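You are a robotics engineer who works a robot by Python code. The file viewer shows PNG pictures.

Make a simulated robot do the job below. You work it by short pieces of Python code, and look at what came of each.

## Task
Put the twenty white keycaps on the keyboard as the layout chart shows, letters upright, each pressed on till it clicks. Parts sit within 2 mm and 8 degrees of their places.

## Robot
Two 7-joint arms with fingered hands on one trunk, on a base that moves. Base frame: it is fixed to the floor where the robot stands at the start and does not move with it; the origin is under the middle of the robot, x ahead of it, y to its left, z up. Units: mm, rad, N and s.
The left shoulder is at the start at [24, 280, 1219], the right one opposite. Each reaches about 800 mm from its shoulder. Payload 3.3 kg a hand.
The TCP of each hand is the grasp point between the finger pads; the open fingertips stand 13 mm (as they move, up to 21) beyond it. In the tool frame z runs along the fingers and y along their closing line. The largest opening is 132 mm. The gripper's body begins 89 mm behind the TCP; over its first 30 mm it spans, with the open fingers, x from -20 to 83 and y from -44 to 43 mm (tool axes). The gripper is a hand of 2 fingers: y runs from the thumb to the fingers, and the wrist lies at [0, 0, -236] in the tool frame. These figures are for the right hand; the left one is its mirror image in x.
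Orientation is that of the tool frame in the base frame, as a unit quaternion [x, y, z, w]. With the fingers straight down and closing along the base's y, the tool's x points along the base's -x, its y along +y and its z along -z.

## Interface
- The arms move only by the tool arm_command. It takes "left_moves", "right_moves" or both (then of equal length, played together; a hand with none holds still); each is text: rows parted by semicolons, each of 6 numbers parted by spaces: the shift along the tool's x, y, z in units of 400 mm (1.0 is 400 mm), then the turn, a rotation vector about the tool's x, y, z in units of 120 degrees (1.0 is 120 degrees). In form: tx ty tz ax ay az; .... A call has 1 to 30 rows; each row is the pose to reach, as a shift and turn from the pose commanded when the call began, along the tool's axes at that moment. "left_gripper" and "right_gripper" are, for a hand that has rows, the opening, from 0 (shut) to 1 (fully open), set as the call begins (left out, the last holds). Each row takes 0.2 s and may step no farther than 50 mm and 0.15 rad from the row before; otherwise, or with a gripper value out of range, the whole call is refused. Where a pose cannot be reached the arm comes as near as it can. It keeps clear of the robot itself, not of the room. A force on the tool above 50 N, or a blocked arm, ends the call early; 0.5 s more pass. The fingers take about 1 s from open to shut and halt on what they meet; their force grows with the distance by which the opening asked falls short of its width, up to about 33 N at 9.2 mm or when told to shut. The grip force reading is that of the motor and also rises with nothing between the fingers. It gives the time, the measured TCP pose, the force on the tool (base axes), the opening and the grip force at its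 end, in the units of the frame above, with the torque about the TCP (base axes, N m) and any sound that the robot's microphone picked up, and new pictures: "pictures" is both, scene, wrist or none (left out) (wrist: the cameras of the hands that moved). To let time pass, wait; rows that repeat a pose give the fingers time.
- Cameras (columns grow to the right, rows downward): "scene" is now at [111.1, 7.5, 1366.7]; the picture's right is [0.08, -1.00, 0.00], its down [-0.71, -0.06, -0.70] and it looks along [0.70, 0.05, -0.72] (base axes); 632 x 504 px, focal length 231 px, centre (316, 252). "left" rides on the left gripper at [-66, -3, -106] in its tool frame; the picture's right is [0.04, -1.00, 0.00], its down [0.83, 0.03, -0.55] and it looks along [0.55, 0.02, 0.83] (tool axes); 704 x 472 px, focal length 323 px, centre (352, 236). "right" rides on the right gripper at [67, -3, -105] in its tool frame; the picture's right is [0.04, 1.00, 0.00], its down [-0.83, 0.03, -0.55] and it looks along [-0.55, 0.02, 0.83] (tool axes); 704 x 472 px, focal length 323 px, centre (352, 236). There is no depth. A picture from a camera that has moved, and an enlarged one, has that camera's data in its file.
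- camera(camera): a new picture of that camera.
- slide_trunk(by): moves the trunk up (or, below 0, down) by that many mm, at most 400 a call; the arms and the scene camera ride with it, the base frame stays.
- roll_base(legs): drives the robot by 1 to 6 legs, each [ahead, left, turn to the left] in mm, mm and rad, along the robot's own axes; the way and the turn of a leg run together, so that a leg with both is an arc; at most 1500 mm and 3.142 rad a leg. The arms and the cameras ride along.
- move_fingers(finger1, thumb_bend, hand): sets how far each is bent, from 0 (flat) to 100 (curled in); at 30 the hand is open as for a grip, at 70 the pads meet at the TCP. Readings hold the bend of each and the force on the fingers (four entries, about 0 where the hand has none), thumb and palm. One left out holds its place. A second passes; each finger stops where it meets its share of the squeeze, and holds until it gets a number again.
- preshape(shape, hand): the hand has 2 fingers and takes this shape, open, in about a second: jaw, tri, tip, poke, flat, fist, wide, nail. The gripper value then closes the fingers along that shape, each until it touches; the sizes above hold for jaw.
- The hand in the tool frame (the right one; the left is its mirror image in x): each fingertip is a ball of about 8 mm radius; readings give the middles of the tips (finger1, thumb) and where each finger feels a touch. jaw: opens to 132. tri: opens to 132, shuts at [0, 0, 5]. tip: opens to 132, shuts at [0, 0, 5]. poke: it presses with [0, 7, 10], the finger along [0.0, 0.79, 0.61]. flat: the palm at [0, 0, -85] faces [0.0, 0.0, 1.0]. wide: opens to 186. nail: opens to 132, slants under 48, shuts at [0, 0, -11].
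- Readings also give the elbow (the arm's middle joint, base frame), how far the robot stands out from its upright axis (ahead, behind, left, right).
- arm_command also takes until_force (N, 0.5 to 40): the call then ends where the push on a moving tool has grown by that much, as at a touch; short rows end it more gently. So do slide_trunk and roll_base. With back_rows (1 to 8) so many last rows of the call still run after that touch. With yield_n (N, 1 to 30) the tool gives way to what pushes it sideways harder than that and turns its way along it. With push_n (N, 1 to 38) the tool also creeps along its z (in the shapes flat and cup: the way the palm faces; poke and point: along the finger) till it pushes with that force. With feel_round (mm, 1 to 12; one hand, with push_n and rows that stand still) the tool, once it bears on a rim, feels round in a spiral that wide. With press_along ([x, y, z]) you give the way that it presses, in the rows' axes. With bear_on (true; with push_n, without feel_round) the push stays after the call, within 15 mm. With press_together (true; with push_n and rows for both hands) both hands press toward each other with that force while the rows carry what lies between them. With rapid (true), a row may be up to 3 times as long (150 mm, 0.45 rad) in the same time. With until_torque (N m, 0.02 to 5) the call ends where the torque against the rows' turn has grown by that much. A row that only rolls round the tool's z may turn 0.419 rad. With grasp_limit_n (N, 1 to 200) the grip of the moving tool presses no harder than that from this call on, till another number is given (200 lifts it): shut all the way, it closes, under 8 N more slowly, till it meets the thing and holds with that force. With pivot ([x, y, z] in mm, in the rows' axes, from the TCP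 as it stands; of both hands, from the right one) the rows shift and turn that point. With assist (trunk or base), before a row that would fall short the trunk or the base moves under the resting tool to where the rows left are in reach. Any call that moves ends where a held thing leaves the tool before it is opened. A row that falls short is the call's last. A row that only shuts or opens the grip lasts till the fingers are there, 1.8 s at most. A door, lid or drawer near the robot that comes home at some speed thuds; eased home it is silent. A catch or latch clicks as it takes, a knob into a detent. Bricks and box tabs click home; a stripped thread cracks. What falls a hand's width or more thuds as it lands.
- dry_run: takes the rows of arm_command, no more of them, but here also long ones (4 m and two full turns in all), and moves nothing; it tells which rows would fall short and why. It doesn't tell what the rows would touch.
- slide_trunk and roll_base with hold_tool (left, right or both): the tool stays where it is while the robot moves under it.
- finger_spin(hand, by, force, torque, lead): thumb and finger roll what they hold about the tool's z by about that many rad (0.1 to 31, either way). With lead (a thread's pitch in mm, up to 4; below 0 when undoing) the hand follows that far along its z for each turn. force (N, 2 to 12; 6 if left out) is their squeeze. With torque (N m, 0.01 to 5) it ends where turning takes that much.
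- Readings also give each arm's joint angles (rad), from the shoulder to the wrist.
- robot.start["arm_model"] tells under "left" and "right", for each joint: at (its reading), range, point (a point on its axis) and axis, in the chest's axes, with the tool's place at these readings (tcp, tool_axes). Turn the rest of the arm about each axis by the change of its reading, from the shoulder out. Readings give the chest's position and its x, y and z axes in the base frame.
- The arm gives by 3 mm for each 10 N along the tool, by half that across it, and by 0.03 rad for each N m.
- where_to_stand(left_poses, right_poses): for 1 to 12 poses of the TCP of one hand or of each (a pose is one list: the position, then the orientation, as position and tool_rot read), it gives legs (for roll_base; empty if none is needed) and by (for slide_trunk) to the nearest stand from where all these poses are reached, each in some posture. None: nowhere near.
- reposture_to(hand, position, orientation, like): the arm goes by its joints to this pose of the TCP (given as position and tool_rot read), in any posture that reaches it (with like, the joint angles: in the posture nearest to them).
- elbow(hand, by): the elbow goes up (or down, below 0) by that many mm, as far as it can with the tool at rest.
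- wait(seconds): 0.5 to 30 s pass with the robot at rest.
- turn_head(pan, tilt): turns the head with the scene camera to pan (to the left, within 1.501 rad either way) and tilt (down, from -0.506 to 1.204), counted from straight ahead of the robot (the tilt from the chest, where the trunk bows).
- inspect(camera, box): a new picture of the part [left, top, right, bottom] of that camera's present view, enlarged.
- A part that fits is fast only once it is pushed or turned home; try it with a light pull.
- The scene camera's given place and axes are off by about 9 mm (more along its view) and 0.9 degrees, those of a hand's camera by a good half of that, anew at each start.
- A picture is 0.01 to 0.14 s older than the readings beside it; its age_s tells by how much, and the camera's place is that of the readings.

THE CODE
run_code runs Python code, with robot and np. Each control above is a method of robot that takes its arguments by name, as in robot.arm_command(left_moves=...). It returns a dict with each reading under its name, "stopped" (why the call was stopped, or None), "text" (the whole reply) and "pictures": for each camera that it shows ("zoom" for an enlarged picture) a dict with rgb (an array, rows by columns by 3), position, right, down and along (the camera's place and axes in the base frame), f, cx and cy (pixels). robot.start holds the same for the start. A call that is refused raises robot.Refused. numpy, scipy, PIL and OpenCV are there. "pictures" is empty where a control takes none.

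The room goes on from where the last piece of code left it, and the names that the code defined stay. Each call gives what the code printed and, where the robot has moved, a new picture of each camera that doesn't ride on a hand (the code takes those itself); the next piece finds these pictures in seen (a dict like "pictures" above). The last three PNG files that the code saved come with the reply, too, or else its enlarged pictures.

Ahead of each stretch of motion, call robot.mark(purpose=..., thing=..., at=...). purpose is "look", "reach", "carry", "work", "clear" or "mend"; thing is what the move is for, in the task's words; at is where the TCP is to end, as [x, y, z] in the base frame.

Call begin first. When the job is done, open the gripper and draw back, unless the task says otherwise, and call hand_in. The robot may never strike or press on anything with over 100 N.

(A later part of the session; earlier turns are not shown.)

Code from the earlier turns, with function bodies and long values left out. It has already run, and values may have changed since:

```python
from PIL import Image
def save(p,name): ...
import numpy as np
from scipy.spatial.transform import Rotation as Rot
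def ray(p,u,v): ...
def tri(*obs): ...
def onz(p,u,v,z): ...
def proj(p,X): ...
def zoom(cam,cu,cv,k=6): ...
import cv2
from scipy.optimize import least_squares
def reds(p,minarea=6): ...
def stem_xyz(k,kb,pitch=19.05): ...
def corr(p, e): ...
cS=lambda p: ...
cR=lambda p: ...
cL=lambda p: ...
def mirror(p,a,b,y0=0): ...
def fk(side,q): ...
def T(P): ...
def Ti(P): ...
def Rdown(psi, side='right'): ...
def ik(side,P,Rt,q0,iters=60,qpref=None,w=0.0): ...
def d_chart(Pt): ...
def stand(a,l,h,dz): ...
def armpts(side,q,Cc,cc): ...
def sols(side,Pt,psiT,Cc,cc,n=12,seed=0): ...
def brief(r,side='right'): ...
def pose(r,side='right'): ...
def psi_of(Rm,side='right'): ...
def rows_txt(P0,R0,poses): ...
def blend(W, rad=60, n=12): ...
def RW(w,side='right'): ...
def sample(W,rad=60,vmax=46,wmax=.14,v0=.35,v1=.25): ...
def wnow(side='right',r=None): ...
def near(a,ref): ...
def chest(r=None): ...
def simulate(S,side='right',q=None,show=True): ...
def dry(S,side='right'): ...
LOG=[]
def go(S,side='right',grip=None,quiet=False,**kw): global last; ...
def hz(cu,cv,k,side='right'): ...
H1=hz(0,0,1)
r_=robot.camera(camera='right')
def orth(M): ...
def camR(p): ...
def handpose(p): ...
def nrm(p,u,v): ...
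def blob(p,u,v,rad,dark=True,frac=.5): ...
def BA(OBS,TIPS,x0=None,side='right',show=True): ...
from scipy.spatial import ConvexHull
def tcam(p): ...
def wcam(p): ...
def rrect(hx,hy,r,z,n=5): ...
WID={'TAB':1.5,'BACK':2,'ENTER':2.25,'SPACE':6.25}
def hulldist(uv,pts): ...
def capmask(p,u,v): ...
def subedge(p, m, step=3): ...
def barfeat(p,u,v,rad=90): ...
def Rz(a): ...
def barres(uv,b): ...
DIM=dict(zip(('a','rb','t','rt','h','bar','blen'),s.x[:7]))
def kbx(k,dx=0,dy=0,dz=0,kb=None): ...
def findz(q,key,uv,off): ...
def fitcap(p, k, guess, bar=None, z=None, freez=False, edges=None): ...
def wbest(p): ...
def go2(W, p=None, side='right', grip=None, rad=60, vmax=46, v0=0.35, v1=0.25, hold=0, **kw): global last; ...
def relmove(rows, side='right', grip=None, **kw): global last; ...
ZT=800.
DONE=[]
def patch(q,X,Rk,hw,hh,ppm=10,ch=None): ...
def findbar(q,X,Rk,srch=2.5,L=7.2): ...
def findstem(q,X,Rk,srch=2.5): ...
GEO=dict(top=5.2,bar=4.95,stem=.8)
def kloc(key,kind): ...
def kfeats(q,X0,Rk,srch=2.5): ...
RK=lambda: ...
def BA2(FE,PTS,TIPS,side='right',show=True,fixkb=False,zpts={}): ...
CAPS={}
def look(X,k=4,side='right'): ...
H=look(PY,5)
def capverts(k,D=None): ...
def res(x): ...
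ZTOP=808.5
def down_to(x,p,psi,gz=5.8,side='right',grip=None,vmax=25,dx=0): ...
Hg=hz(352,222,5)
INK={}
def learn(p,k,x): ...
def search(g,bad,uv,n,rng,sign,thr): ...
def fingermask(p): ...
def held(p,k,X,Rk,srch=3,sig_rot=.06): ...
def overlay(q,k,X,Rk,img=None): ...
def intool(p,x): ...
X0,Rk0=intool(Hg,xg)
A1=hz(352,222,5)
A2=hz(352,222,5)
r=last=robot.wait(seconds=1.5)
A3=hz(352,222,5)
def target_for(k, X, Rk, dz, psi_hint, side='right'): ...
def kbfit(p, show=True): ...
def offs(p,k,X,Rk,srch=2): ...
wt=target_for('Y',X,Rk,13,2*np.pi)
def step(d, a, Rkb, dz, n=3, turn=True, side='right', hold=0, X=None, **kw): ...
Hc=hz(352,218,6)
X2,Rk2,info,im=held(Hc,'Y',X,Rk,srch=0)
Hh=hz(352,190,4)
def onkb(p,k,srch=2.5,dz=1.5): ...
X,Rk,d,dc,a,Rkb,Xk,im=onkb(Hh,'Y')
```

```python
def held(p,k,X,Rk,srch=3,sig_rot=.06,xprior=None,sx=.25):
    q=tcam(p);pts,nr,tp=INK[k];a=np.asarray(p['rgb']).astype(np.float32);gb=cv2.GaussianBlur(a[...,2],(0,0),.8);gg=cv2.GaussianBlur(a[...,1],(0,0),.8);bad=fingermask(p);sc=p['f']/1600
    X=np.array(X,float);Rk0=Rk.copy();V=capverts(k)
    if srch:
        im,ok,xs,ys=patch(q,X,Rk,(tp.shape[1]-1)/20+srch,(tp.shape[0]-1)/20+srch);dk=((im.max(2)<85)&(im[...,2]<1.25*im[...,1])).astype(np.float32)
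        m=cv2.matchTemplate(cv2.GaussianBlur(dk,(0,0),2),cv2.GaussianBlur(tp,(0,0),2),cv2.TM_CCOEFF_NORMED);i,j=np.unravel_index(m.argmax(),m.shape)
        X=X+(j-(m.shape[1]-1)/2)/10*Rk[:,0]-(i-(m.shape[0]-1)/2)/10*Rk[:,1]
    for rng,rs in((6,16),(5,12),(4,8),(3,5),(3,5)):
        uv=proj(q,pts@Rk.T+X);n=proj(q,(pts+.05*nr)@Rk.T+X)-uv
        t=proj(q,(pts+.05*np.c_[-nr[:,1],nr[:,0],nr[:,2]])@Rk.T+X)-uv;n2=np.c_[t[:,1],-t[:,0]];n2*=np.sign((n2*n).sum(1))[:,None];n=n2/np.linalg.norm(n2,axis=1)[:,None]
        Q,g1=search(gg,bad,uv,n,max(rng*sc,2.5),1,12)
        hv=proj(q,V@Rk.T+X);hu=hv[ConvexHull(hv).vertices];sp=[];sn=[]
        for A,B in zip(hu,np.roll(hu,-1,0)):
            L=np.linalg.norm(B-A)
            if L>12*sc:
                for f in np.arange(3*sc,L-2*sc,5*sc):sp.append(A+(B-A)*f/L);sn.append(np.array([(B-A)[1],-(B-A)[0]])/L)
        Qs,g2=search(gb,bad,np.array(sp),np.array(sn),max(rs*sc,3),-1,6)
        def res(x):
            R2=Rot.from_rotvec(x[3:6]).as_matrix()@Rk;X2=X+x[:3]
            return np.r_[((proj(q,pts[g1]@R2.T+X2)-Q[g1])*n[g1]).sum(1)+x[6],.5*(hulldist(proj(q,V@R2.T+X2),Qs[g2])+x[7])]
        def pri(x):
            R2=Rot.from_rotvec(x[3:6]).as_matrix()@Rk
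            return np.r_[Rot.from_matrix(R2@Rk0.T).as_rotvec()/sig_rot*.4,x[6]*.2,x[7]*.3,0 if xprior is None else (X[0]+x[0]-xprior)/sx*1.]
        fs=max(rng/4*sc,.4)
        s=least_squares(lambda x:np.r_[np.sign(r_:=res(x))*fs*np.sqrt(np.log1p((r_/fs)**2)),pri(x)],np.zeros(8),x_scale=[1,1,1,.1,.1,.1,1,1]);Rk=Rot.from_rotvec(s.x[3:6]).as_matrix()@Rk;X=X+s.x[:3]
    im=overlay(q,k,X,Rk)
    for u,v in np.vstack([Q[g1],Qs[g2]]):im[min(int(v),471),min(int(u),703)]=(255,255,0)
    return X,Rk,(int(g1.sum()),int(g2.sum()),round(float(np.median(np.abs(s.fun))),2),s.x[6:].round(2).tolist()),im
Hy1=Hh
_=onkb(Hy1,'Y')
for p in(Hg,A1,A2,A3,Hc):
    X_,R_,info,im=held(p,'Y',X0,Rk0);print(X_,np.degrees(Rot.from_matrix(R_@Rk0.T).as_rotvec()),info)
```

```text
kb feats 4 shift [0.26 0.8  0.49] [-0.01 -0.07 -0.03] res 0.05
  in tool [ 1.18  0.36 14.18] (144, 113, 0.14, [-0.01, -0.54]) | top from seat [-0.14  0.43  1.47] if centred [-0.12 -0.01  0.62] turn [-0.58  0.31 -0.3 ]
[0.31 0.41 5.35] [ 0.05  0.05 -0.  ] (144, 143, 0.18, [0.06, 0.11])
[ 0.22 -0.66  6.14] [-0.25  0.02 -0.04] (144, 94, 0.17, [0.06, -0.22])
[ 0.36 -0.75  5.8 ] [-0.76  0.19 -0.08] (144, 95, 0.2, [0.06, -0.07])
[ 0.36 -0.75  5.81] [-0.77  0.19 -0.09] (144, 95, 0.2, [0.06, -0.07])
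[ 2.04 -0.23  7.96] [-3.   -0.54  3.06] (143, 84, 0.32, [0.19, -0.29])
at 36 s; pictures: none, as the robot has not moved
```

```python
rows=[[.6,0,-1.5]]+[[1.2,.3,z] for z in np.arange(0,14.1,1.2)]
r=relmove(rows,grip=0,until_force=12)
print([l for l in last['text'].split('\n') if 'left' not in l])
Hh=hz(352,190,4);save(Hh,'a.png')
```

```text
t 38.5 stop stopped in row 9 (right hand): the force on the tool changed by as much as was asked; the commanded pose now lies on the row's line, as far along as the tool got pos [543.2 104.1 845.6] T [ 24.92   8.76 845.6 ] F [1.3, -0.8, 2.1] open 1.6 grip 14.9
    ["right joints allow a turn about the tool's z of: [4.014, -2.269]", 'heard: snap', "stopped in row 9 (right hand): the force on the tool changed by as much as was asked; the commanded pose now lies on the row's line, as far along as the tool got"]
['time: 38.5', 'right_position: [543.2, 104.1, 845.6]', 'right_tool_rot: [0.999, -0.05, 0.002, -0.005]', 'right_ft_force: [1.3, -0.8, 2.1]', 'right_ft_torque: [-0.03, 0.0, 0.0]', 'right_opening: 1.6', 'right_finger_force: 14.9', 'right_shape: jaw', 'right_bend: [70.0, 70.0]', 'right_finger forces: [13.1, 0.1, 0.0, 0.0, 10.8, 0.0]', 'right_fingertips: [[-0.1, 8.4, 4.8], [0.0, -7.1, 3.4]]', 'right_touch: [[-0.4, 6.2, 12.8], [-0.6, -8.0, 12.7]]', 'right_joint angles: [1.047, 0.522, -1.995, 2.007, -1.098, -0.709, -0.853]', 'right_elbow: [706.3, 4.4, 1226.2]', "right joints allow a turn about the tool's z of: [4.014, -2.269]", 'robot x, y, heading: [249.2, 117.5, 0.776]', 'stands out: [499.0, 289.0, 426.0, 471.0]', 'chest position: [254.0, 121.5, 1367.3]', 'chest axes: [[0.7132, 0.7009, -0.0053], [-0.701, 0.7132, 0.0003], [0.004, 0.0035, 1.0]]', 'head pan, tilt: [0.079, 0.796]', 'heard: snap', "stopped in row 9 (right hand): the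 force on the tool changed by as much as was asked; the commanded pose now lies on the row's line, as far along as the tool got"]
at 39 s; pictures: scene, a.png
```

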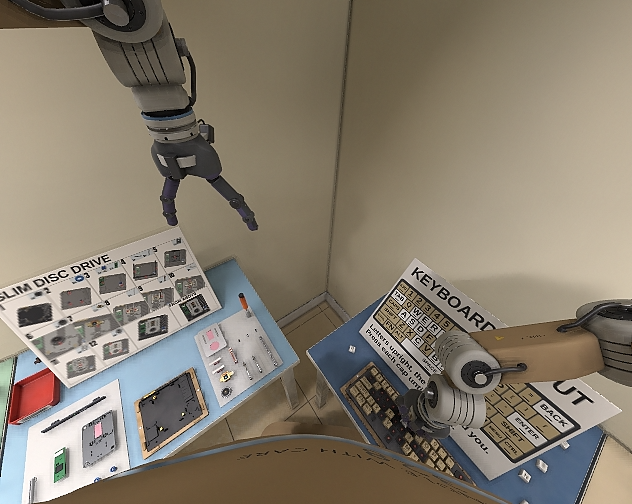

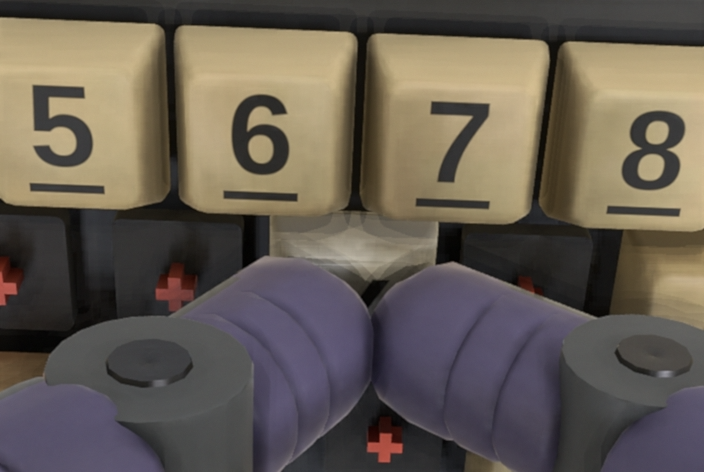

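```python
DONE.append('Y')
q=tcam(H1)
for (u,v),x_ in(((252,220),9.5),((150,273),11.5),((472,221),9.5),((547,284),11.5),((160,455),11),((560,470),11)):
    o,d_=ray(q,u,v);print((o+d_*(x_-o[0])/d_[0]))
HAND=[((0,s*21,5),9) for s in(1,-1)]+[((0,s*40,-14),14) for s in(1,-1)]+[((0,s*56,-42),16) for s in(1,-1)]+[((0,s*46,-65),14) for s in(1,-1)]+[((0,s*22,-105),25) for s in(1,-1)]+[((0,0,z),42) for z in(-130,-160,-190)]+[((68,-3,-112),22),((45,-3,-140),18)]
def d_other(Pt):
    Q=np.atleast_2d(Pt).copy();Q[:,0]-=127;Q[:,1]+=415+250;return d_chart(Q)
def handclear(w,side='right'):
    Rm=RW(w,side);sg=np.array([1 if side=='right' else -1,1,1]);Pt=np.array([T(w[:3]+Rm@(np.array(c)*sg)) for c,_ in HAND]);r=np.array([r for _,r in HAND])
    return (np.minimum(d_chart(Pt),d_other(Pt))-r).min(),(423-Pt[:,0]-r).min()
def check(S,side='right',q=None,dr=True):
    hc=np.array([handclear(w,side) for w in S]);print('rows',len(S),'hand to chart',round(hc[:,0].min()),'at',hc[:,0].argmin(),'to wall',round(hc[:,1].min()),end=' | ');qq=simulate(S,side,q)
    if dr and q is None:print('   ',dry(S,side)['text'].split('\n')[0])
    return qq
def w_at(psi_hint,side='right'):
    w=wnow(side);w[3]=near(w[3],psi_hint);return w
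q=wcam(H|dict(f=323.4,cx=352,cy=236))
a_,b_=onz(q,340,248,ZTOP),onz(q,295,370,ZTOP);print(a_,b_,(a_+b_)/2,np.degrees(np.arctan2(*(b_-a_)[[1,0]])))
PS=CAPS['SPACE'];yS=np.arctan2(*(b_-a_)[[1,0]]);psi=yS+2*np.pi
w=w_at(2*np.pi)
W=[[w[0],w[1],880,w[3],0,0],[*Ti([35,-190,885]),psi,0,0],[PS[0],PS[1],850,psi,0,0]]
qq=check(sample([w]+W,rad=35))
Pk=kbx('SPACE');check(sample([W[-1],[*Ti([20,-200,872]),psi-.3,0,0],[Pk[0],Pk[1],872,psi-1.3,0,0],[Pk[0],Pk[1],850,psi-1.3,0,0]]),q=qq)
```

```text
[  9.5  -34.03 -15.44]
[ 11.5  -50.99 -45.19]
[  9.5   39.89 -10.8 ]
[ 11.5   47.78 -44.74]
[ 11.   -30.07 -84.33]
[ 11.    28.56 -85.66]
[ 507.51 -116.79  808.5 ] [ 617.21 -151.69  808.5 ] [ 562.36 -134.24  808.5 ] -17.651012513590075
rows 9 hand to chart 26 at 8 to wall 267 | sim q [ 0.61  1.4  -2.1   2.2  -0.12 -0.76 -1.89] elbow [ 197.39 -328.41 1298.86] min clear 57 max err 0.0
    every row is in reach
rows 12 hand to chart 30 at 0 to wall 275 | sim q [ 0.94  0.34 -1.9   2.   -1.32 -0.77  0.91] elbow [ 158.52  -45.84 1191.9 ] min clear 41 max err 0.0
at 39 s; pictures: scene
```

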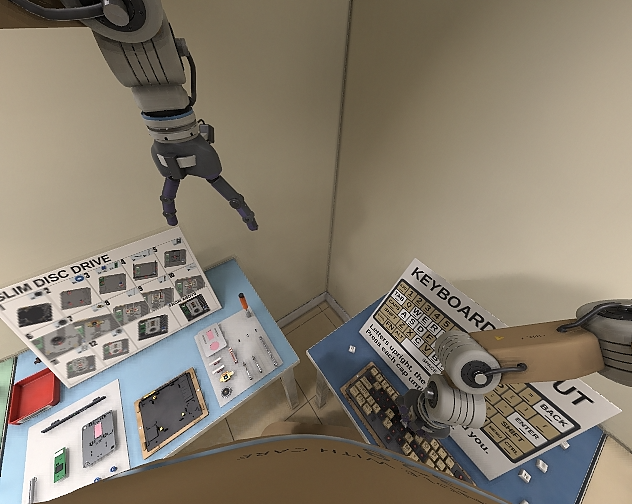

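```python
robot.mark(purpose='reach',thing='keycap SPACE',at=[float(PS[0]),float(PS[1]),814])
r=go2(W,p=Hh,grip=28/132,rad=35,psi0=2*np.pi)
H=hz(352,160,1.45)
xS,rms,im=fitcap(H,'SPACE',[PS[0],PS[1],yS],freez=True);print(xS,np.degrees(xS[2]),rms);Image.fromarray(im).save('b.png')
```

```text
t 41.6 stop None pos [ 563.3 -131.7  849.7] T [  68.28 -223.89  849.7 ] F [-0.3, 0.3, 0.5] open 28.1 grip 0.1
    ["right joints allow a turn about the tool's z of: [4.887, -1.047]"]
    n 9 err [ 1.76  1.34 -0.3 ] [ 0.05 -0.13 -0.1 ] q [ 0.58  1.4  -2.07  2.21 -0.12 -0.78 -1.9 ] elbow [ 197.4  -329.73 1296.3 ]
[ 565.43 -136.08   -0.32  797.66] -18.274130959443088 0.37017739097456115
at 42 s; pictures: scene, b.png
```

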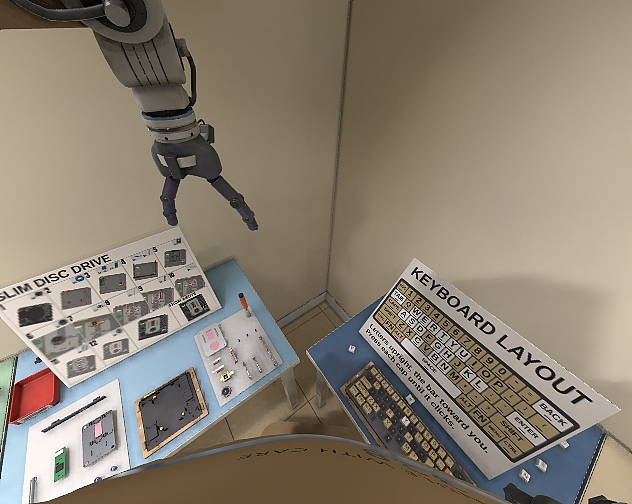

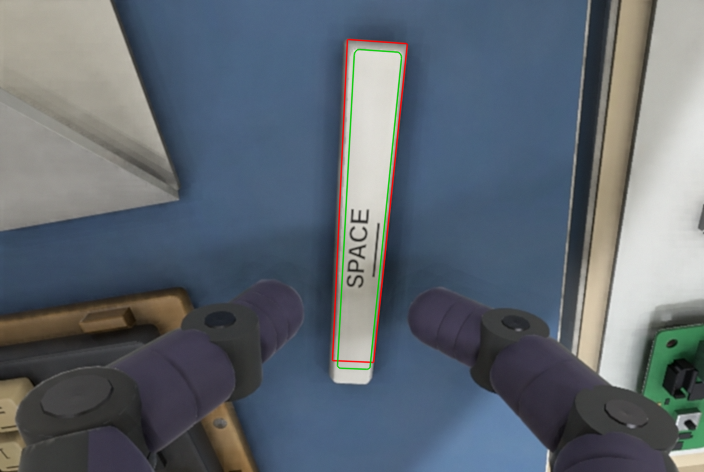

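```python
EXT={k:((WID[k]-1)*19.05/2,0.) for k in WID}
def capverts(k,D=None):
    D=D or DIM;ex,ey=EXT.get(k,(0,0))
    return np.vstack([rrect(D['a']+ex,D['a']+ey,D['rb'],-D['h']),rrect(D['t']+ex,D['t']+ey,D['rt'],0),rrect(D['m']+ex,D['m']+ey,D['rm'],-D['hm'])])
Hs=[hz(368,70,6),hz(355,250,6),hz(358,168,6)]
q=wcam(H);e_=subedge(H,capmask(H,360,200),1)
def res(x):
    EXT['SPACE']=(x[3],x[4]);return hulldist(proj(q,capverts('SPACE')@Rz(x[2]).T+[x[0],x[1],ZTOP]),e_)
s=least_squares(res,[*PS[:2],yS,50,0],loss='soft_l1');print(s.x,np.degrees(s.x[2]),np.median(np.abs(s.fun)));xS=np.r_[s.x[:3],ZTOP]
Image.fromarray(np.hstack([overlay(wcam(p),'SPACE',xS[[0,1,3]],Rz(xS[2]))[:,150:550] for p in Hs])).save('a.png')
```

```text
[ 565.9  -135.6    -0.32   49.83   -0.65] -18.271099254687975 0.3004768764423318
at 42 s; pictures: a.png
```

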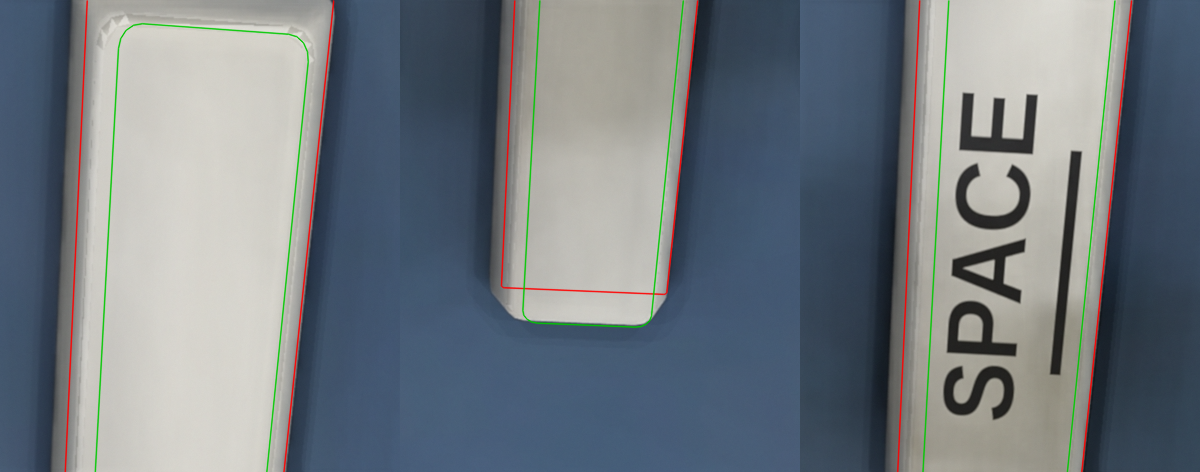

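```python
EXT['SPACE']=(50.0,0.)
def tile_edges(p,X):
    q=wcam(p);e_=subedge(p,capmask(p,*np.clip(proj(q,X),[0,0],[704,472])));ok=(e_[:,0]>8)&(e_[:,0]<696)&(e_[:,1]>8)&(e_[:,1]<464);return q,e_[ok]
def fitmulti(ps,k,g,z=None,freez=False):
    z=ZTOP if z is None else z
    D=[tile_edges(p,[g[0],g[1],z]) for p in ps];V=capverts(k)
    s=least_squares(lambda x:np.concatenate([hulldist(proj(q,V@Rz(x[2]).T+[x[0],x[1],x[3] if freez else z]),e_) for q,e_ in D]),list(g[:3])+([z] if freez else []),loss='cauchy',x_scale=[1,1,.1]+([1] if freez else []))
    return (s.x if freez else np.r_[s.x,z]),np.median(np.abs(s.fun))
Hs.append(hz(368,40,6))
print(fitmulti(Hs,'SPACE',xS));xS,rms=fitmulti(Hs,'SPACE',xS,freez=True);print(xS,rms)
learn(Hs[2],'SPACE',xS);pts=INK['SPACE'][0];bar=pts[pts[:,1]<-3.9];print('bar centre',(bar[:,0].min()+bar[:,0].max())/2,bar[:,1].mean(),np.ptp(bar[:,0]))
r=down_to(xS,Hs[2],xS[2]+2*np.pi,grip=24/132,gz=5.7)
Hg=hz(352,222,4);X0,Rk0=np.array([0,0,5.7]),Rdown(0).T
X,Rk,info,im=held(Hg,'SPACE',X0,Rk0,sig_rot=.01);print(X,np.degrees(Rot.from_matrix(Rk@Rk0.T).as_rotvec()),info,last['right_finger forces']);Image.fromarray(im).save('b.png')
Ph,Rh=handpose(Hg);print(intool(Hg,xS)[0])
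```

```text
(array([ 565.95, -135.08,   -0.32,  808.5 ]), np.float64(0.766020682864152))
[ 565.92 -135.11   -0.32  807.78] 0.20488812596910577
bar centre -0.024997651204467175 -4.902287227639553 19.299995057284832
t 42.7 stop None pos [ 564.5 -135.   814.2] T [  69.8  -227.06  814.2 ] F [-1.6, 0.3, 4.2] open 24.0 grip 0.0
    ["right joints allow a turn about the tool's z of: [4.887, -1.222]"]
    n 4 err [-1.42  0.11  0.72] [ 0.3 -0.   0. ] q [ 0.53  1.3  -2.07  2.05 -0.04 -0.72 -1.89] elbow [ 197.72 -315.82 1273.2 ]
[2.15 0.27 6.16] [0.06 0.06 0.26] (599, 233, 0.11, [-0.2, -0.13]) [1.3, 0.1, 0.0, 0.1, 3.4, 0.0]
[2.15 0.22 5.79]
at 43 s; pictures: scene, b.png
```

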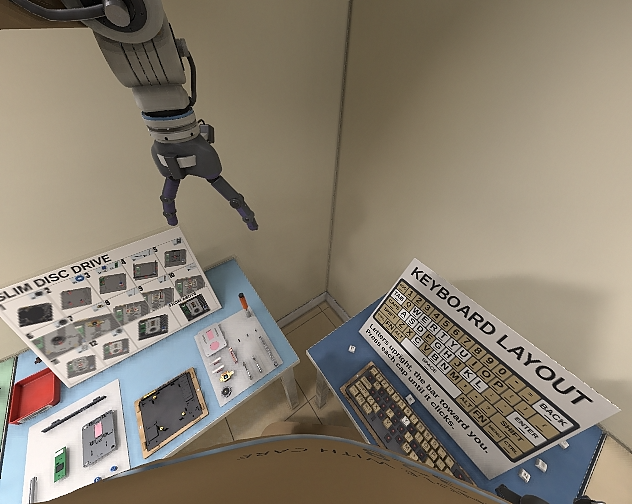

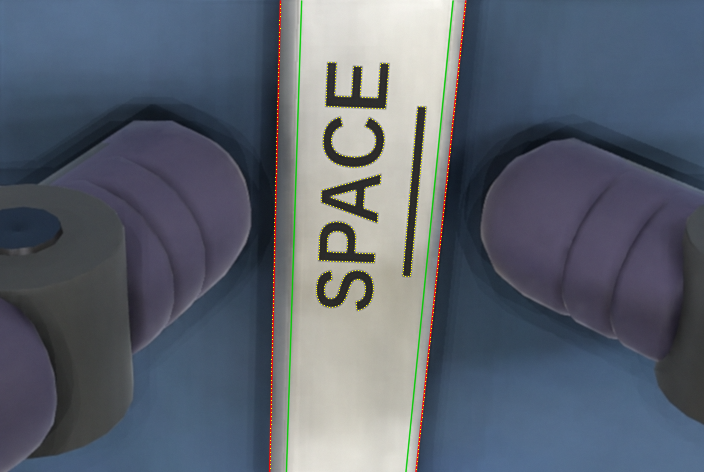

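```python
r=relmove([[1.8,0,-1.0]],grip=0,grasp_limit_n=2);print(r['right_fingertips'],r.get('right_touch'),r['right_finger forces'])
A1=hz(352,222,4);X,Rk,info,im=held(A1,'SPACE',X,Rk,sig_rot=.01);print(X,np.degrees(Rot.from_matrix(Rk@Rk0.T).as_rotvec()),info);Image.fromarray(im).save('a.png')
Xg,Rg=X.copy(),Rk.copy()
assert min(r['right_finger forces'][0],r['right_finger forces'][4])>.8 and X[2]<7.2
wt=target_for('SPACE',X,Rk,13,np.radians(265));w=w_at(2*np.pi);print(wt)
robot.mark(purpose='carry',thing='keycap SPACE',at=[float(v) for v in kbx('SPACE',dz=14)])
W=[[w[0],w[1],860,w[3],0,0],[*Ti([10,-160,865]),w[3]-.6,0,0],[wt[0],wt[1],865,wt[3]+.03,wt[4],wt[5]],wt]
r=go2(W,p=A1,rad=[25,60,30],vmax=42);print(r['right_fingertips'],r.get('right_touch'),r['right_finger forces'])
Hh=hz(352,190,2.2)
def offs(p,k,X,Rk,srch=2,xprior=None,sx=.25,sig_rot=.06):
    Xk,Rkb,F=kbfit(p);Xo,Ro=X.copy(),Rk.copy();X,Rk,info,im=held(p,k,X,Rk,srch=srch,xprior=xprior,sx=sx,sig_rot=sig_rot)
    sock=X+Rk@[0,0,-DIM['h']];d=Rkb.T@(sock-Xk)-kloc(k,'c')-[0,0,GEO['top']-DIM['h']];a=np.degrees(Rot.from_matrix(Rkb.T@Rk).as_rotvec())
    print('  in hand',X,'creep',round((X-Xo)@[.85,0,.52]/.52,2),np.degrees(Rot.from_matrix(Rk@Ro.T).as_rotvec()),info,'\n  socket from seat (right, back, up)',d,'turn',a);return X,Rk,d,a,Rkb,im,F
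X,Rk,d,a,Rkb,im,F=offs(Hh,'SPACE',X,Rk,xprior=Xg[0]);Image.fromarray(im).save('b.png')
```

```text
t 43.4 stop None pos [ 565.8 -135.8  814.7] T [  71.17 -227.73  814.7 ] F [0.1, 0.4, 0.4] open 13.5 grip 0.1
    ["right joints allow a turn about the tool's z of: [4.887, -1.222]"]
[[-0.2, 15.3, 4.5], [-0.4, -14.1, 5.6]] [[0.4, 7.7, 6.8], [0.3, -6.5, 7.4]] [0.4, 0.1, 0.2, 0.0, 0.5, 0.0]
[0.21 0.6  6.35] [0.11 0.02 0.29] (599, 186, 0.13, [-0.2, -0.2])
Traceback (most recent call last):
  File "code50", line 5, in <module>
    assert min(r['right_finger forces'][0],r['right_finger forces'][4])>.8 and X[2]<7.2
           ^^^^^^^^^^^^^^^^^^^^^^^^^^^^^^^^^^^^^^^^^^^^^^^^^^^^^^^^^^^^^^^^^^^^^^^^^^^^
AssertionError
at 43 s; pictures: scene, a.png
```

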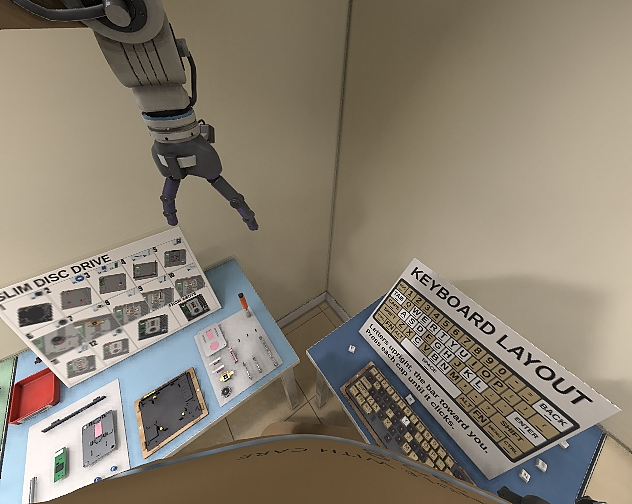

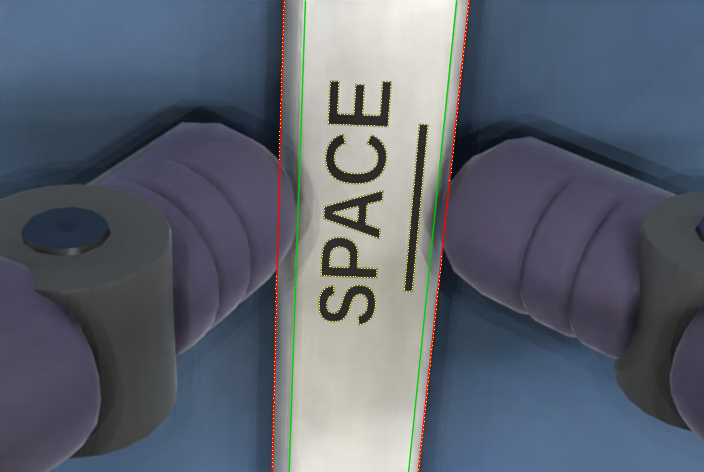

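```python
r=relmove([[0,0,0]],grip=0,grasp_limit_n=2);print(r['right_fingertips'],r.get('right_touch'),r['right_finger forces'])
A1=hz(352,222,4);X,Rk,info,im=held(A1,'SPACE',X,Rk,sig_rot=.01);print(X,np.degrees(Rot.from_matrix(Rk@Rk0.T).as_rotvec()),info);Image.fromarray(im).save('a.png')
Xg,Rg=X.copy(),Rk.copy()
def offs(p,k,X,Rk,srch=2,xprior=None,sx=.25,sig_rot=.06):
    Xk,Rkb,F=kbfit(p);Xo,Ro=X.copy(),Rk.copy();X,Rk,info,im=held(p,k,X,Rk,srch=srch,xprior=xprior,sx=sx,sig_rot=sig_rot)
    sock=X+Rk@[0,0,-DIM['h']];d=Rkb.T@(sock-Xk)-kloc(k,'c')-[0,0,GEO['top']-DIM['h']];a=np.degrees(Rot.from_matrix(Rkb.T@Rk).as_rotvec())
    print('  in hand',X,'creep',round((X-Xo)@[.85,0,.52]/.52,2),np.degrees(Rot.from_matrix(Rk@Ro.T).as_rotvec()),info,'\n  socket from seat (right, back, up)',d,'turn',a);return X,Rk,d,a,Rkb,im,F
assert min(r['right_finger forces'][0],r['right_finger forces'][4])>.8 and X[2]<7.2
wt=target_for('SPACE',X,Rk,13,np.radians(265));w=w_at(2*np.pi);print(wt)
robot.mark(purpose='carry',thing='keycap SPACE',at=[float(v) for v in kbx('SPACE',dz=14)])
W=[[w[0],w[1],860,w[3],0,0],[*Ti([10,-160,865]),w[3]-.6,0,0],[wt[0],wt[1],865,wt[3]+.03,wt[4],wt[5]],wt]
r=go2(W,p=A1,rad=[25,60,30],vmax=42);print(r['right_fingertips'],r.get('right_touch'),r['right_finger forces'])
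Hh=hz(352,190,2.2)
X,Rk,d,a,Rkb,im,F=offs(Hh,'SPACE',X,Rk,xprior=Xg[0]);Image.fromarray(im).save('b.png')
```

```text
t 44.1 stop None pos [ 565.6 -135.6  815. ] T [  70.95 -227.55  815.  ] F [0.3, -0.5, 0.4] open 11.2 grip 1.9
    ["right joints allow a turn about the tool's z of: [4.887, -1.222]"]
[[0.3, 14.1, 5.3], [0.1, -13.5, 5.0]] [[0.6, 7.5, 6.8], [0.5, -6.9, 7.3]] [2.1, 0.1, 0.0, 0.0, 2.2, 0.0]
[0.37 0.75 6.61] [0.07 0.03 0.18] (589, 169, 0.13, [-0.19, -0.13])
[484.26 112.73 852.91   4.62   0.     0.  ]
t 47.7 stop None pos [488.3 110.3 852.7] T [-30.32   9.49 852.7 ] F [0.1, 0.8, -0.3] open 9.9 grip 2.2
    ["right joints allow a turn about the tool's z of: [2.094, -4.189]"]
    n 13 err [ 4.04 -2.43 -0.21] [-0.28 -0.03  0.09] q [ 1.05  0.31 -2.06  2.04 -1.2  -0.73  1.02] elbow [ 164.3   -27.52 1213.  ]
[[0.3, 14.1, 5.3], [0.1, -13.5, 5.0]] [[0.2, 8.5, 6.8], [-0.4, -5.9, 6.8]] [1.7, 0.0, 0.0, 0.0, 1.8, 0.1]
  kb feats 11 shift [-0.2  -0.05  0.51] [0.   0.06 0.04] res 0.11
  in hand [0.18 1.03 7.28] creep 0.34 [ 1.   -0.12 -0.05] (564, 353, 0.09, [-0.34, -0.57]) 
  socket from seat (right, back, up) [ 1.8   3.35 12.39] turn [ 0.91  0.08 -0.16]
at 48 s; pictures: scene, a.png, b.png
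```

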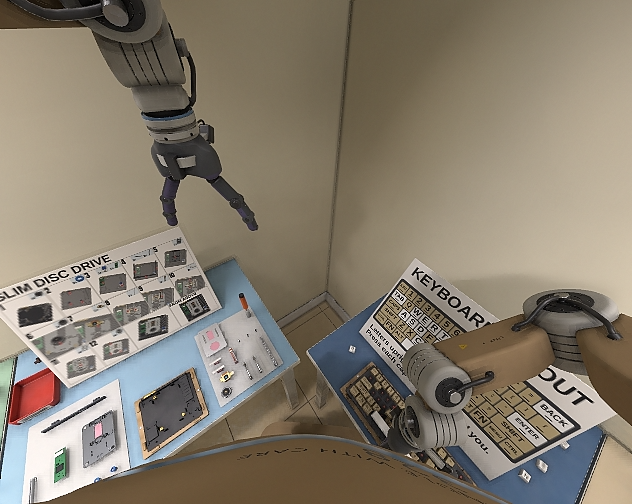

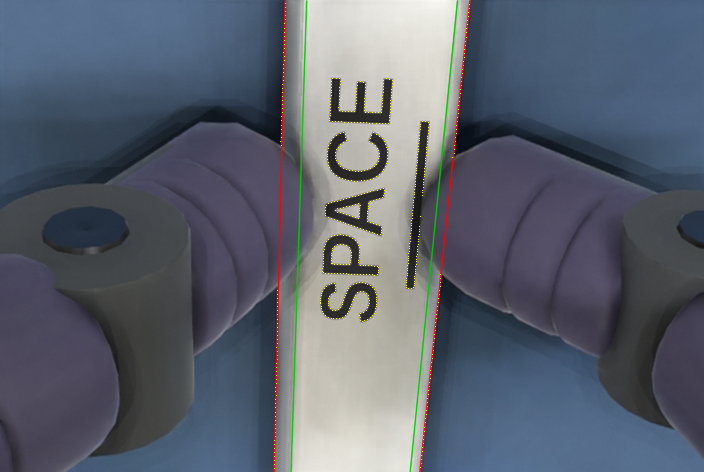

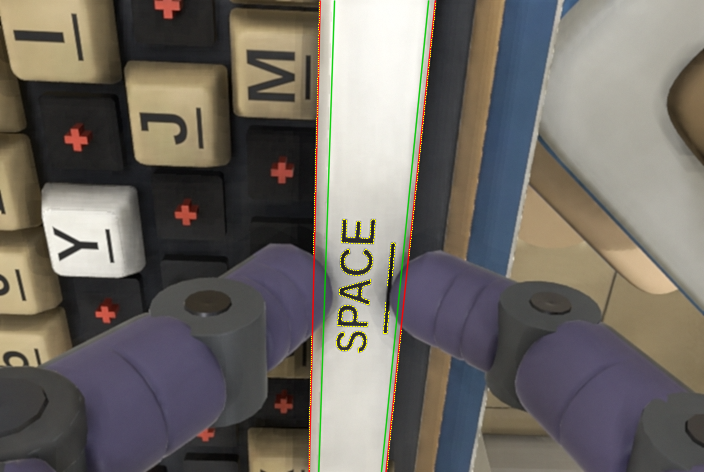

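```python
r=step(d*[.85,.85,1],a,Rkb,7.5,n=3);print(r['right_fingertips'],r.get('right_touch'),r['right_finger forces'])
Hh=hz(352,190,2.2);X,Rk,d,a,Rkb,im,F=offs(Hh,'SPACE',X,Rk,xprior=Xg[0]);Image.fromarray(im).save('b.png')
Xk,Rkb,F=kbfit(Hh,False)
for f in F:
    if f[0]=='Y':print('Y bar residual px',f[2]-proj(tcam(Hh),Xk+Rkb@kloc('Y','b')))
```

```text
t 48.4 stop None pos [484.  112.9 849.4] T [-34.86  11.65 849.4 ] F [-0.7, 0.9, 0.3] open 9.9 grip 1.9
    ["right joints allow a turn about the tool's z of: [2.094, -4.189]"]
[[0.3, 14.1, 5.3], [0.1, -13.5, 5.0]] [[1.0, 7.4, 6.4], [-0.2, -6.3, 7.1]] [1.8, 0.0, 0.0, 0.0, 1.8, 0.1]
  kb feats 8 shift [-0.71  0.78 -0.49] [0.01 0.08 0.03] res 0.07
  in hand [0.18 1.03 7.27] creep 0.0 [ 0.01  0.01 -0.  ] (562, 354, 0.08, [-0.34, -0.57]) 
  socket from seat (right, back, up) [-0.18  0.87  9.29] turn [ 0.91  0.09 -0.09]
Y bar residual px [-0.05  0.1 ]
at 48 s; pictures: scene, b.png
```

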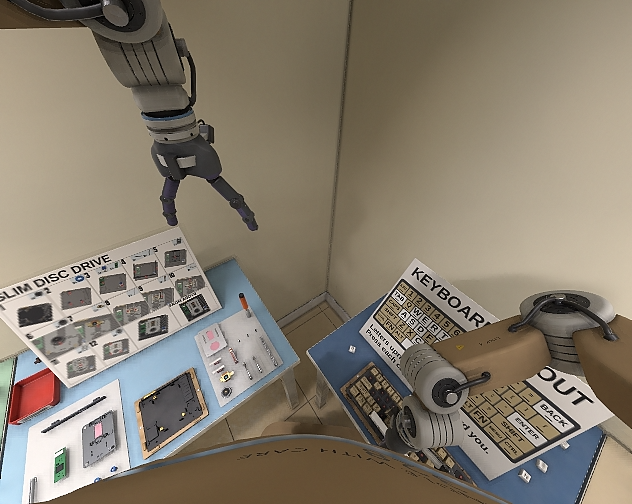

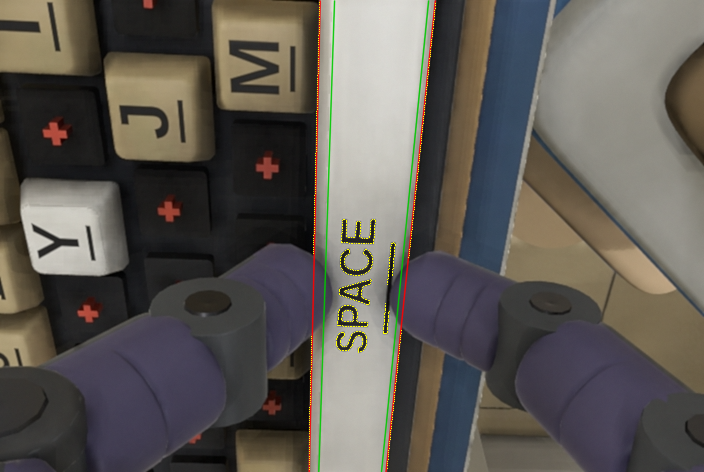

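```python
r=step(d,a,Rkb,1.5,n=4,until_force=3);print(r['right_fingertips'],r.get('right_touch'),r['right_finger forces'])
Hh=hz(352,190,2.2);X,Rk,d,a,Rkb,im,F=offs(Hh,'SPACE',X,Rk,xprior=Xg[0]);Image.fromarray(im).save('b.png')
```

```text
t 49.4 stop None pos [483.6 112.2 842.6] T [-35.19  10.91 842.6 ] F [-0.6, -0.3, 1.8] open 9.7 grip 2.2
    ["right joints allow a turn about the tool's z of: [2.094, -4.189]"]
[[0.3, 13.4, 5.0], [0.1, -13.5, 5.0]] [[0.3, 6.7, 6.2], [-0.5, -6.5, 6.1]] [2.0, 0.0, 0.1, 0.0, 2.1, 0.0]
  kb feats 10 shift [-0.34  0.74 -0.65] [ 0.08  0.   -0.07] res 0.08
  in hand [0.25 0.59 7.57] creep 0.42 [-0.71  0.16 -0.19] (570, 354, 0.08, [-0.34, -0.42]) 
  socket from seat (right, back, up) [-0.1  -0.3   1.32] turn [ 0.12 -0.18  0.05]
at 49 s; pictures: scene, b.png
```

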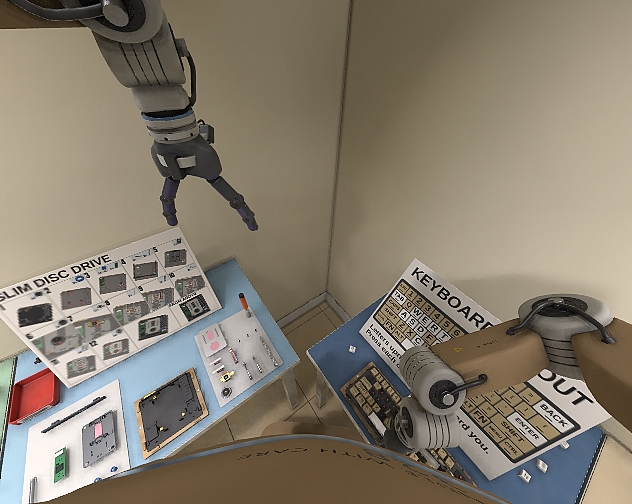

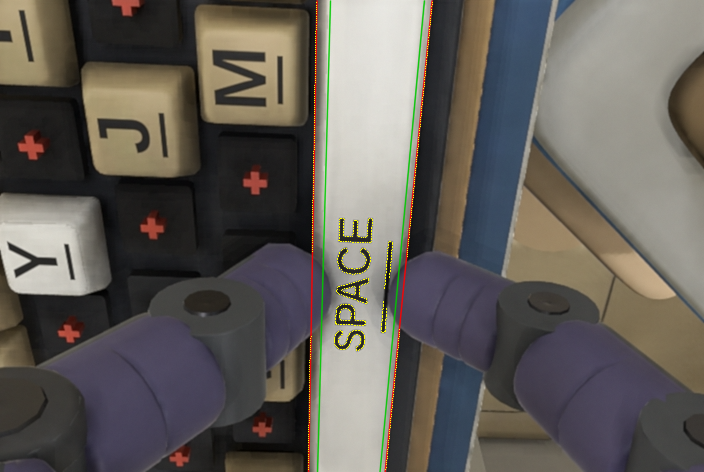

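```python
robot.mark(purpose='work',thing='keycap SPACE',at=[float(v) for v in kbx('SPACE',dz=17)])
r=relmove([[0,0,-4],[0,0,-9]],grip=19/132,grasp_limit_n=15)
Hh=hz(352,190,2.2);X,Rk,d,dc,a,Rkb,Xk,im=onkb(Hh,'SPACE',dz=.7);Image.fromarray(im).save('a.png')
def press(Xtop,F=12,extra=9,side='right'):
    # Xtop: the cap's top in the tool frame; the shut tips reach to z = 13.5
    gap=Xtop[2]-13.5;z0=min(gap-1.5,0) if gap<1.5 else 0
    zs=[z0]+list(np.arange(max(gap,z0+1.5),gap+extra,1.5));rows=[[Xtop[0],Xtop[1],z] for z in zs]
    r=relmove(rows,side=side,grip=0,until_force=F);return r
assert np.abs(dc[:2]).max()<.8 and dc[2]<2.2 and np.abs(a).max()<3
r=press(X-Rkb@(d-dc))
```

```text
t 50.3 stop None pos [485.1 113.  850.2] T [-33.77  11.86 850.2 ] F [-0.2, 1.2, 0.2] open 17.9 grip 0.1
    ["right joints allow a turn about the tool's z of: [2.094, -4.189]"]
  kb feats 9 shift [-0.17 -0.05  0.72] [ 0.    0.04 -0.06] res 0.09
  in tool [ 0.94  0.49 16.19] (599, 415, 0.08, [-0.35, -0.43]) | top from seat [-0.   -0.15  1.08] if centred [ 0.01 -0.15  1.11] turn [ 0.25 -0.1   0.58]
t 52.1 stop stopped in row 7 (right hand): the force on the tool changed by as much as was asked; the commanded pose now lies on the row's line, as far along as the tool got pos [483.1 112.2 847.6] T [-35.68  10.86 847.6 ] F [-0.4, 1.1, 0.0] open 0.0 grip 14.7
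    ["right joints allow a turn about the tool's z of: [2.094, -4.189]", 'heard: snap', "stopped in row 7 (right hand): the force on the tool changed by as much as was asked; the commanded pose now lies on the row's line, as far along as the tool got"]
at 52 s; pictures: scene, a.png
```

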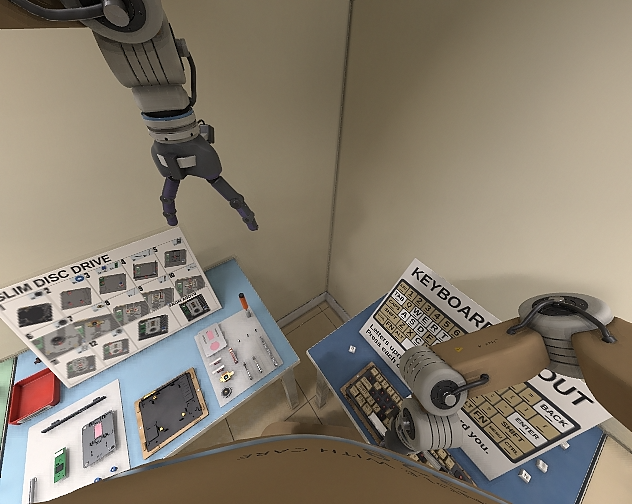

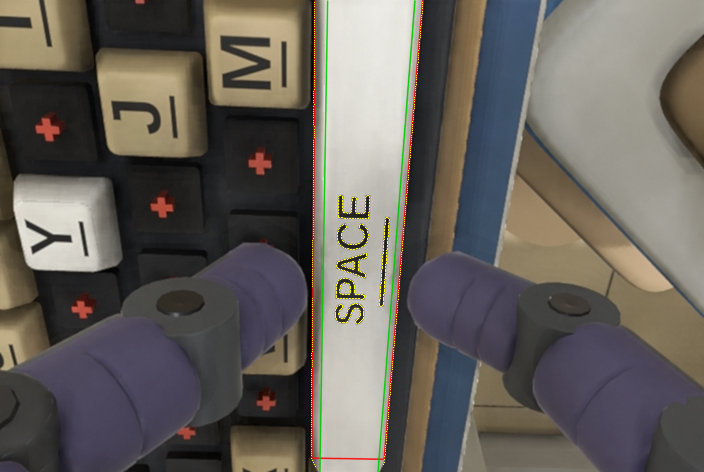

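```python
DONE.append('SPACE')
print('foot',T(onz(wcam(H),178,198,ZT)))
Sz=zoom('scene',600,420,6);save(Sz,'a.png')
def lean(psi,tau):return [-tau*np.sin(psi),tau*np.cos(psi)]
def gpose(x,psi,tau,up=0,side='right',gz=1.2):
    w=np.r_[x[0],x[1],x[3]+gz+up,psi,lean(psi,tau)];w[:3]-=5*RW(w,side)[:,2];return w
HAND=[((0,s*21,5),9) for s in(1,-1)]+[((0,s*36,-13),13) for s in(1,-1)]+[((0,s*48,-45),15) for s in(1,-1)]+[((0,s*40,-65),13) for s in(1,-1)]+[((0,s*22,-105),25) for s in(1,-1)]+[((0,0,-135),34),((0,0,-160),36),((0,0,-185),38),((0,0,-210),46),((0,0,-236),48)]+[((68,-3,-112),22),((45,-3,-140),18)]
PN=CAPS['N'];psi=np.radians(268);tau=np.radians(7);xN=np.r_[PN[:2],np.radians(88),ZTOP]
w=w_at(psi);wg=gpose(xN,psi,tau,32)
W=[[w[0],w[1],885,w[3],0,0],[*Ti([10,-245,890]),psi,*lean(psi,tau)],[*Ti([165,-228,885]),psi,*lean(psi,tau)],wg]
qq=check(sample([w]+W,rad=[30,70,35]));print(handclear(gpose(xN,psi,tau)))
```

```text
foot [  95.96 -169.69  800.  ]
rows 13 hand to chart 23 at 12 to wall 189 | sim q [ 0.27  1.53 -1.51  1.94 -0.26 -0.32 -0.66] elbow [ 191.81 -347.02 1328.54] min clear 20 max err 0.0
    every row is in reach
(np.float64(22.838222677046417), np.float64(189.28391259413814))
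at 52 s; pictures: scene, a.png
```

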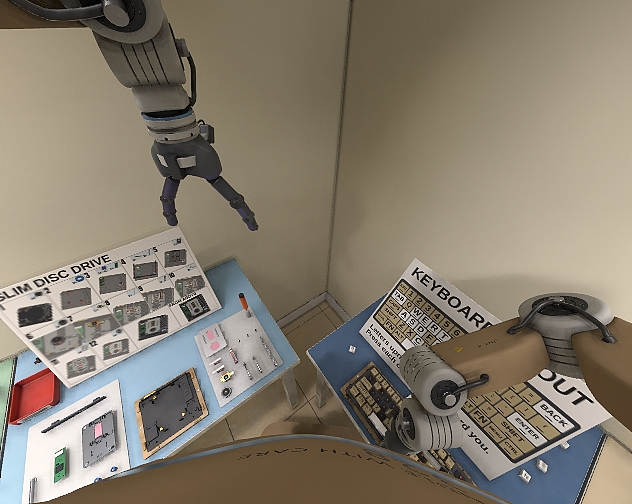

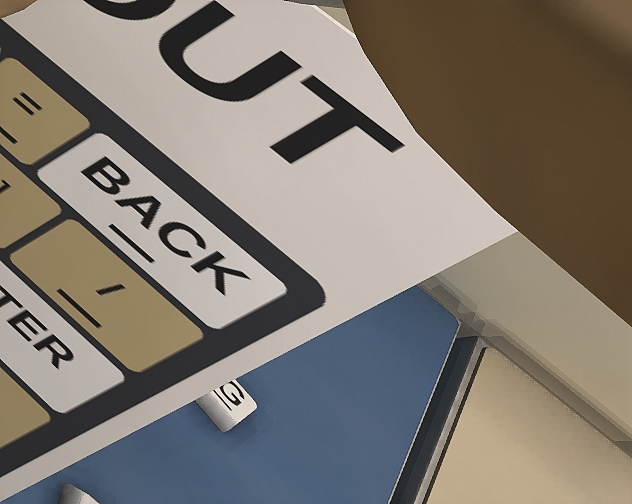

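```python
robot.mark(purpose='reach',thing='keycap N',at=[float(PN[0]),float(PN[1]),814])
r=go2(W,p=hz(0,0,1),grip=27/132,rad=[30,70,35],psi0=psi)
H=look(PN,5);xN,rms,im=fitcap(H,'N',xN[:3],freez=True);print(xN,np.degrees(xN[2]),rms);Image.fromarray(im).save('b.png');HN=hz(0,0,1);save(HN,'a.png')
```

```text
t 55.9 stop None pos [ 667.8 -132.4  842.5] T [ 172.34 -214.24  842.5 ] F [0.1, 0.6, 0.7] open 27.2 grip 0.0
    ["right joints allow a turn about the tool's z of: [3.665, -2.269]"]
    n 13 err [ 1.97  0.87 -4.16] [0.29 0.47 0.3 ] q [ 0.26  1.52 -1.51  1.92 -0.23 -0.3  -0.67] elbow [ 189.95 -344.74 1328.5 ]
[ 665.49 -132.59    1.52  809.05] 86.89605428014971 0.13311524075055559
at 56 s; pictures: scene, b.png, a.png
```

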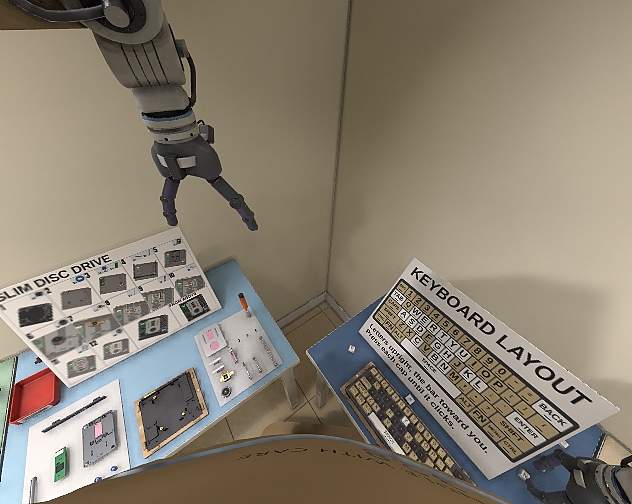

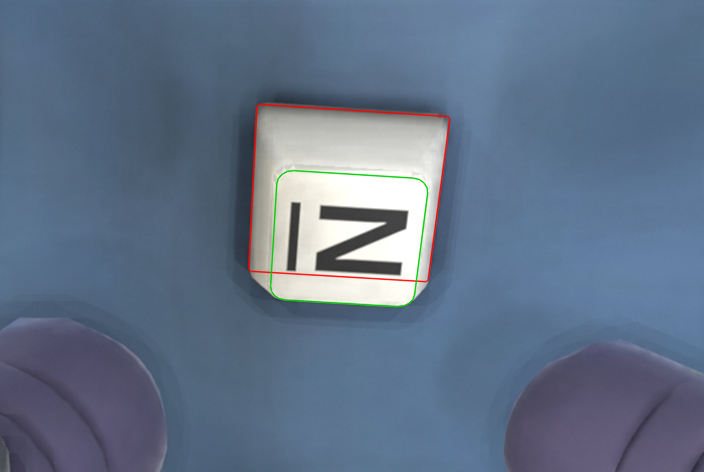

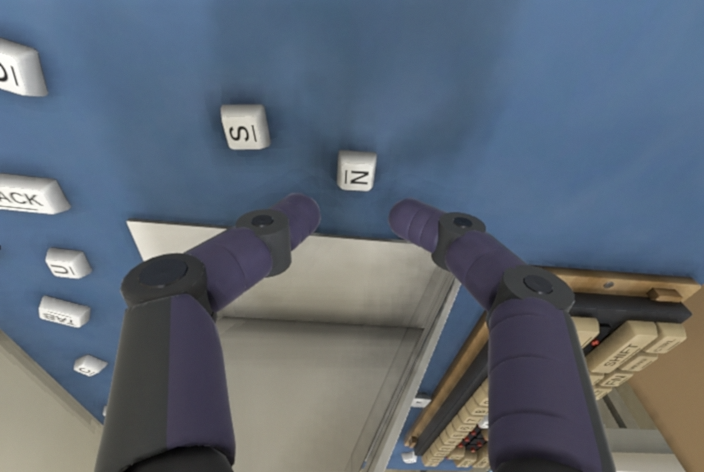

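```python
Z1=hz(70,340,2.2);save(Z1,'a.png');Z2=hz(95,400,6);save(Z2,'b.png');Z3=hz(330,350,2);save(Z3,'c.png')
q=wcam(HN)
for n,(u,v,z) in dict(foot_rear=(127,221,802),gusA=(222,318,802),gusB=(423,329,802),U=(60,268,808),TAB=(62,317,808),C=(88,369,808),S=(243,133,808),Tcap=(421,402,808)).items():print(n,T(onz(q,u,v,z)))
```

```text
foot_rear [ 289.28 -169.81  802.  ]
gusA [251.3  -84.36 802.  ]
gusB [103.05 -86.29 802.  ]
U [ 335.15 -134.07  808.  ]
TAB [356.47 -82.78 808.  ]
C [369.04  -7.65 808.  ]
S [ 220.45 -230.01  808.  ]
Tcap [ 75.45  28.5  808.  ]
at 56 s; pictures: a.png, b.png, c.png
```

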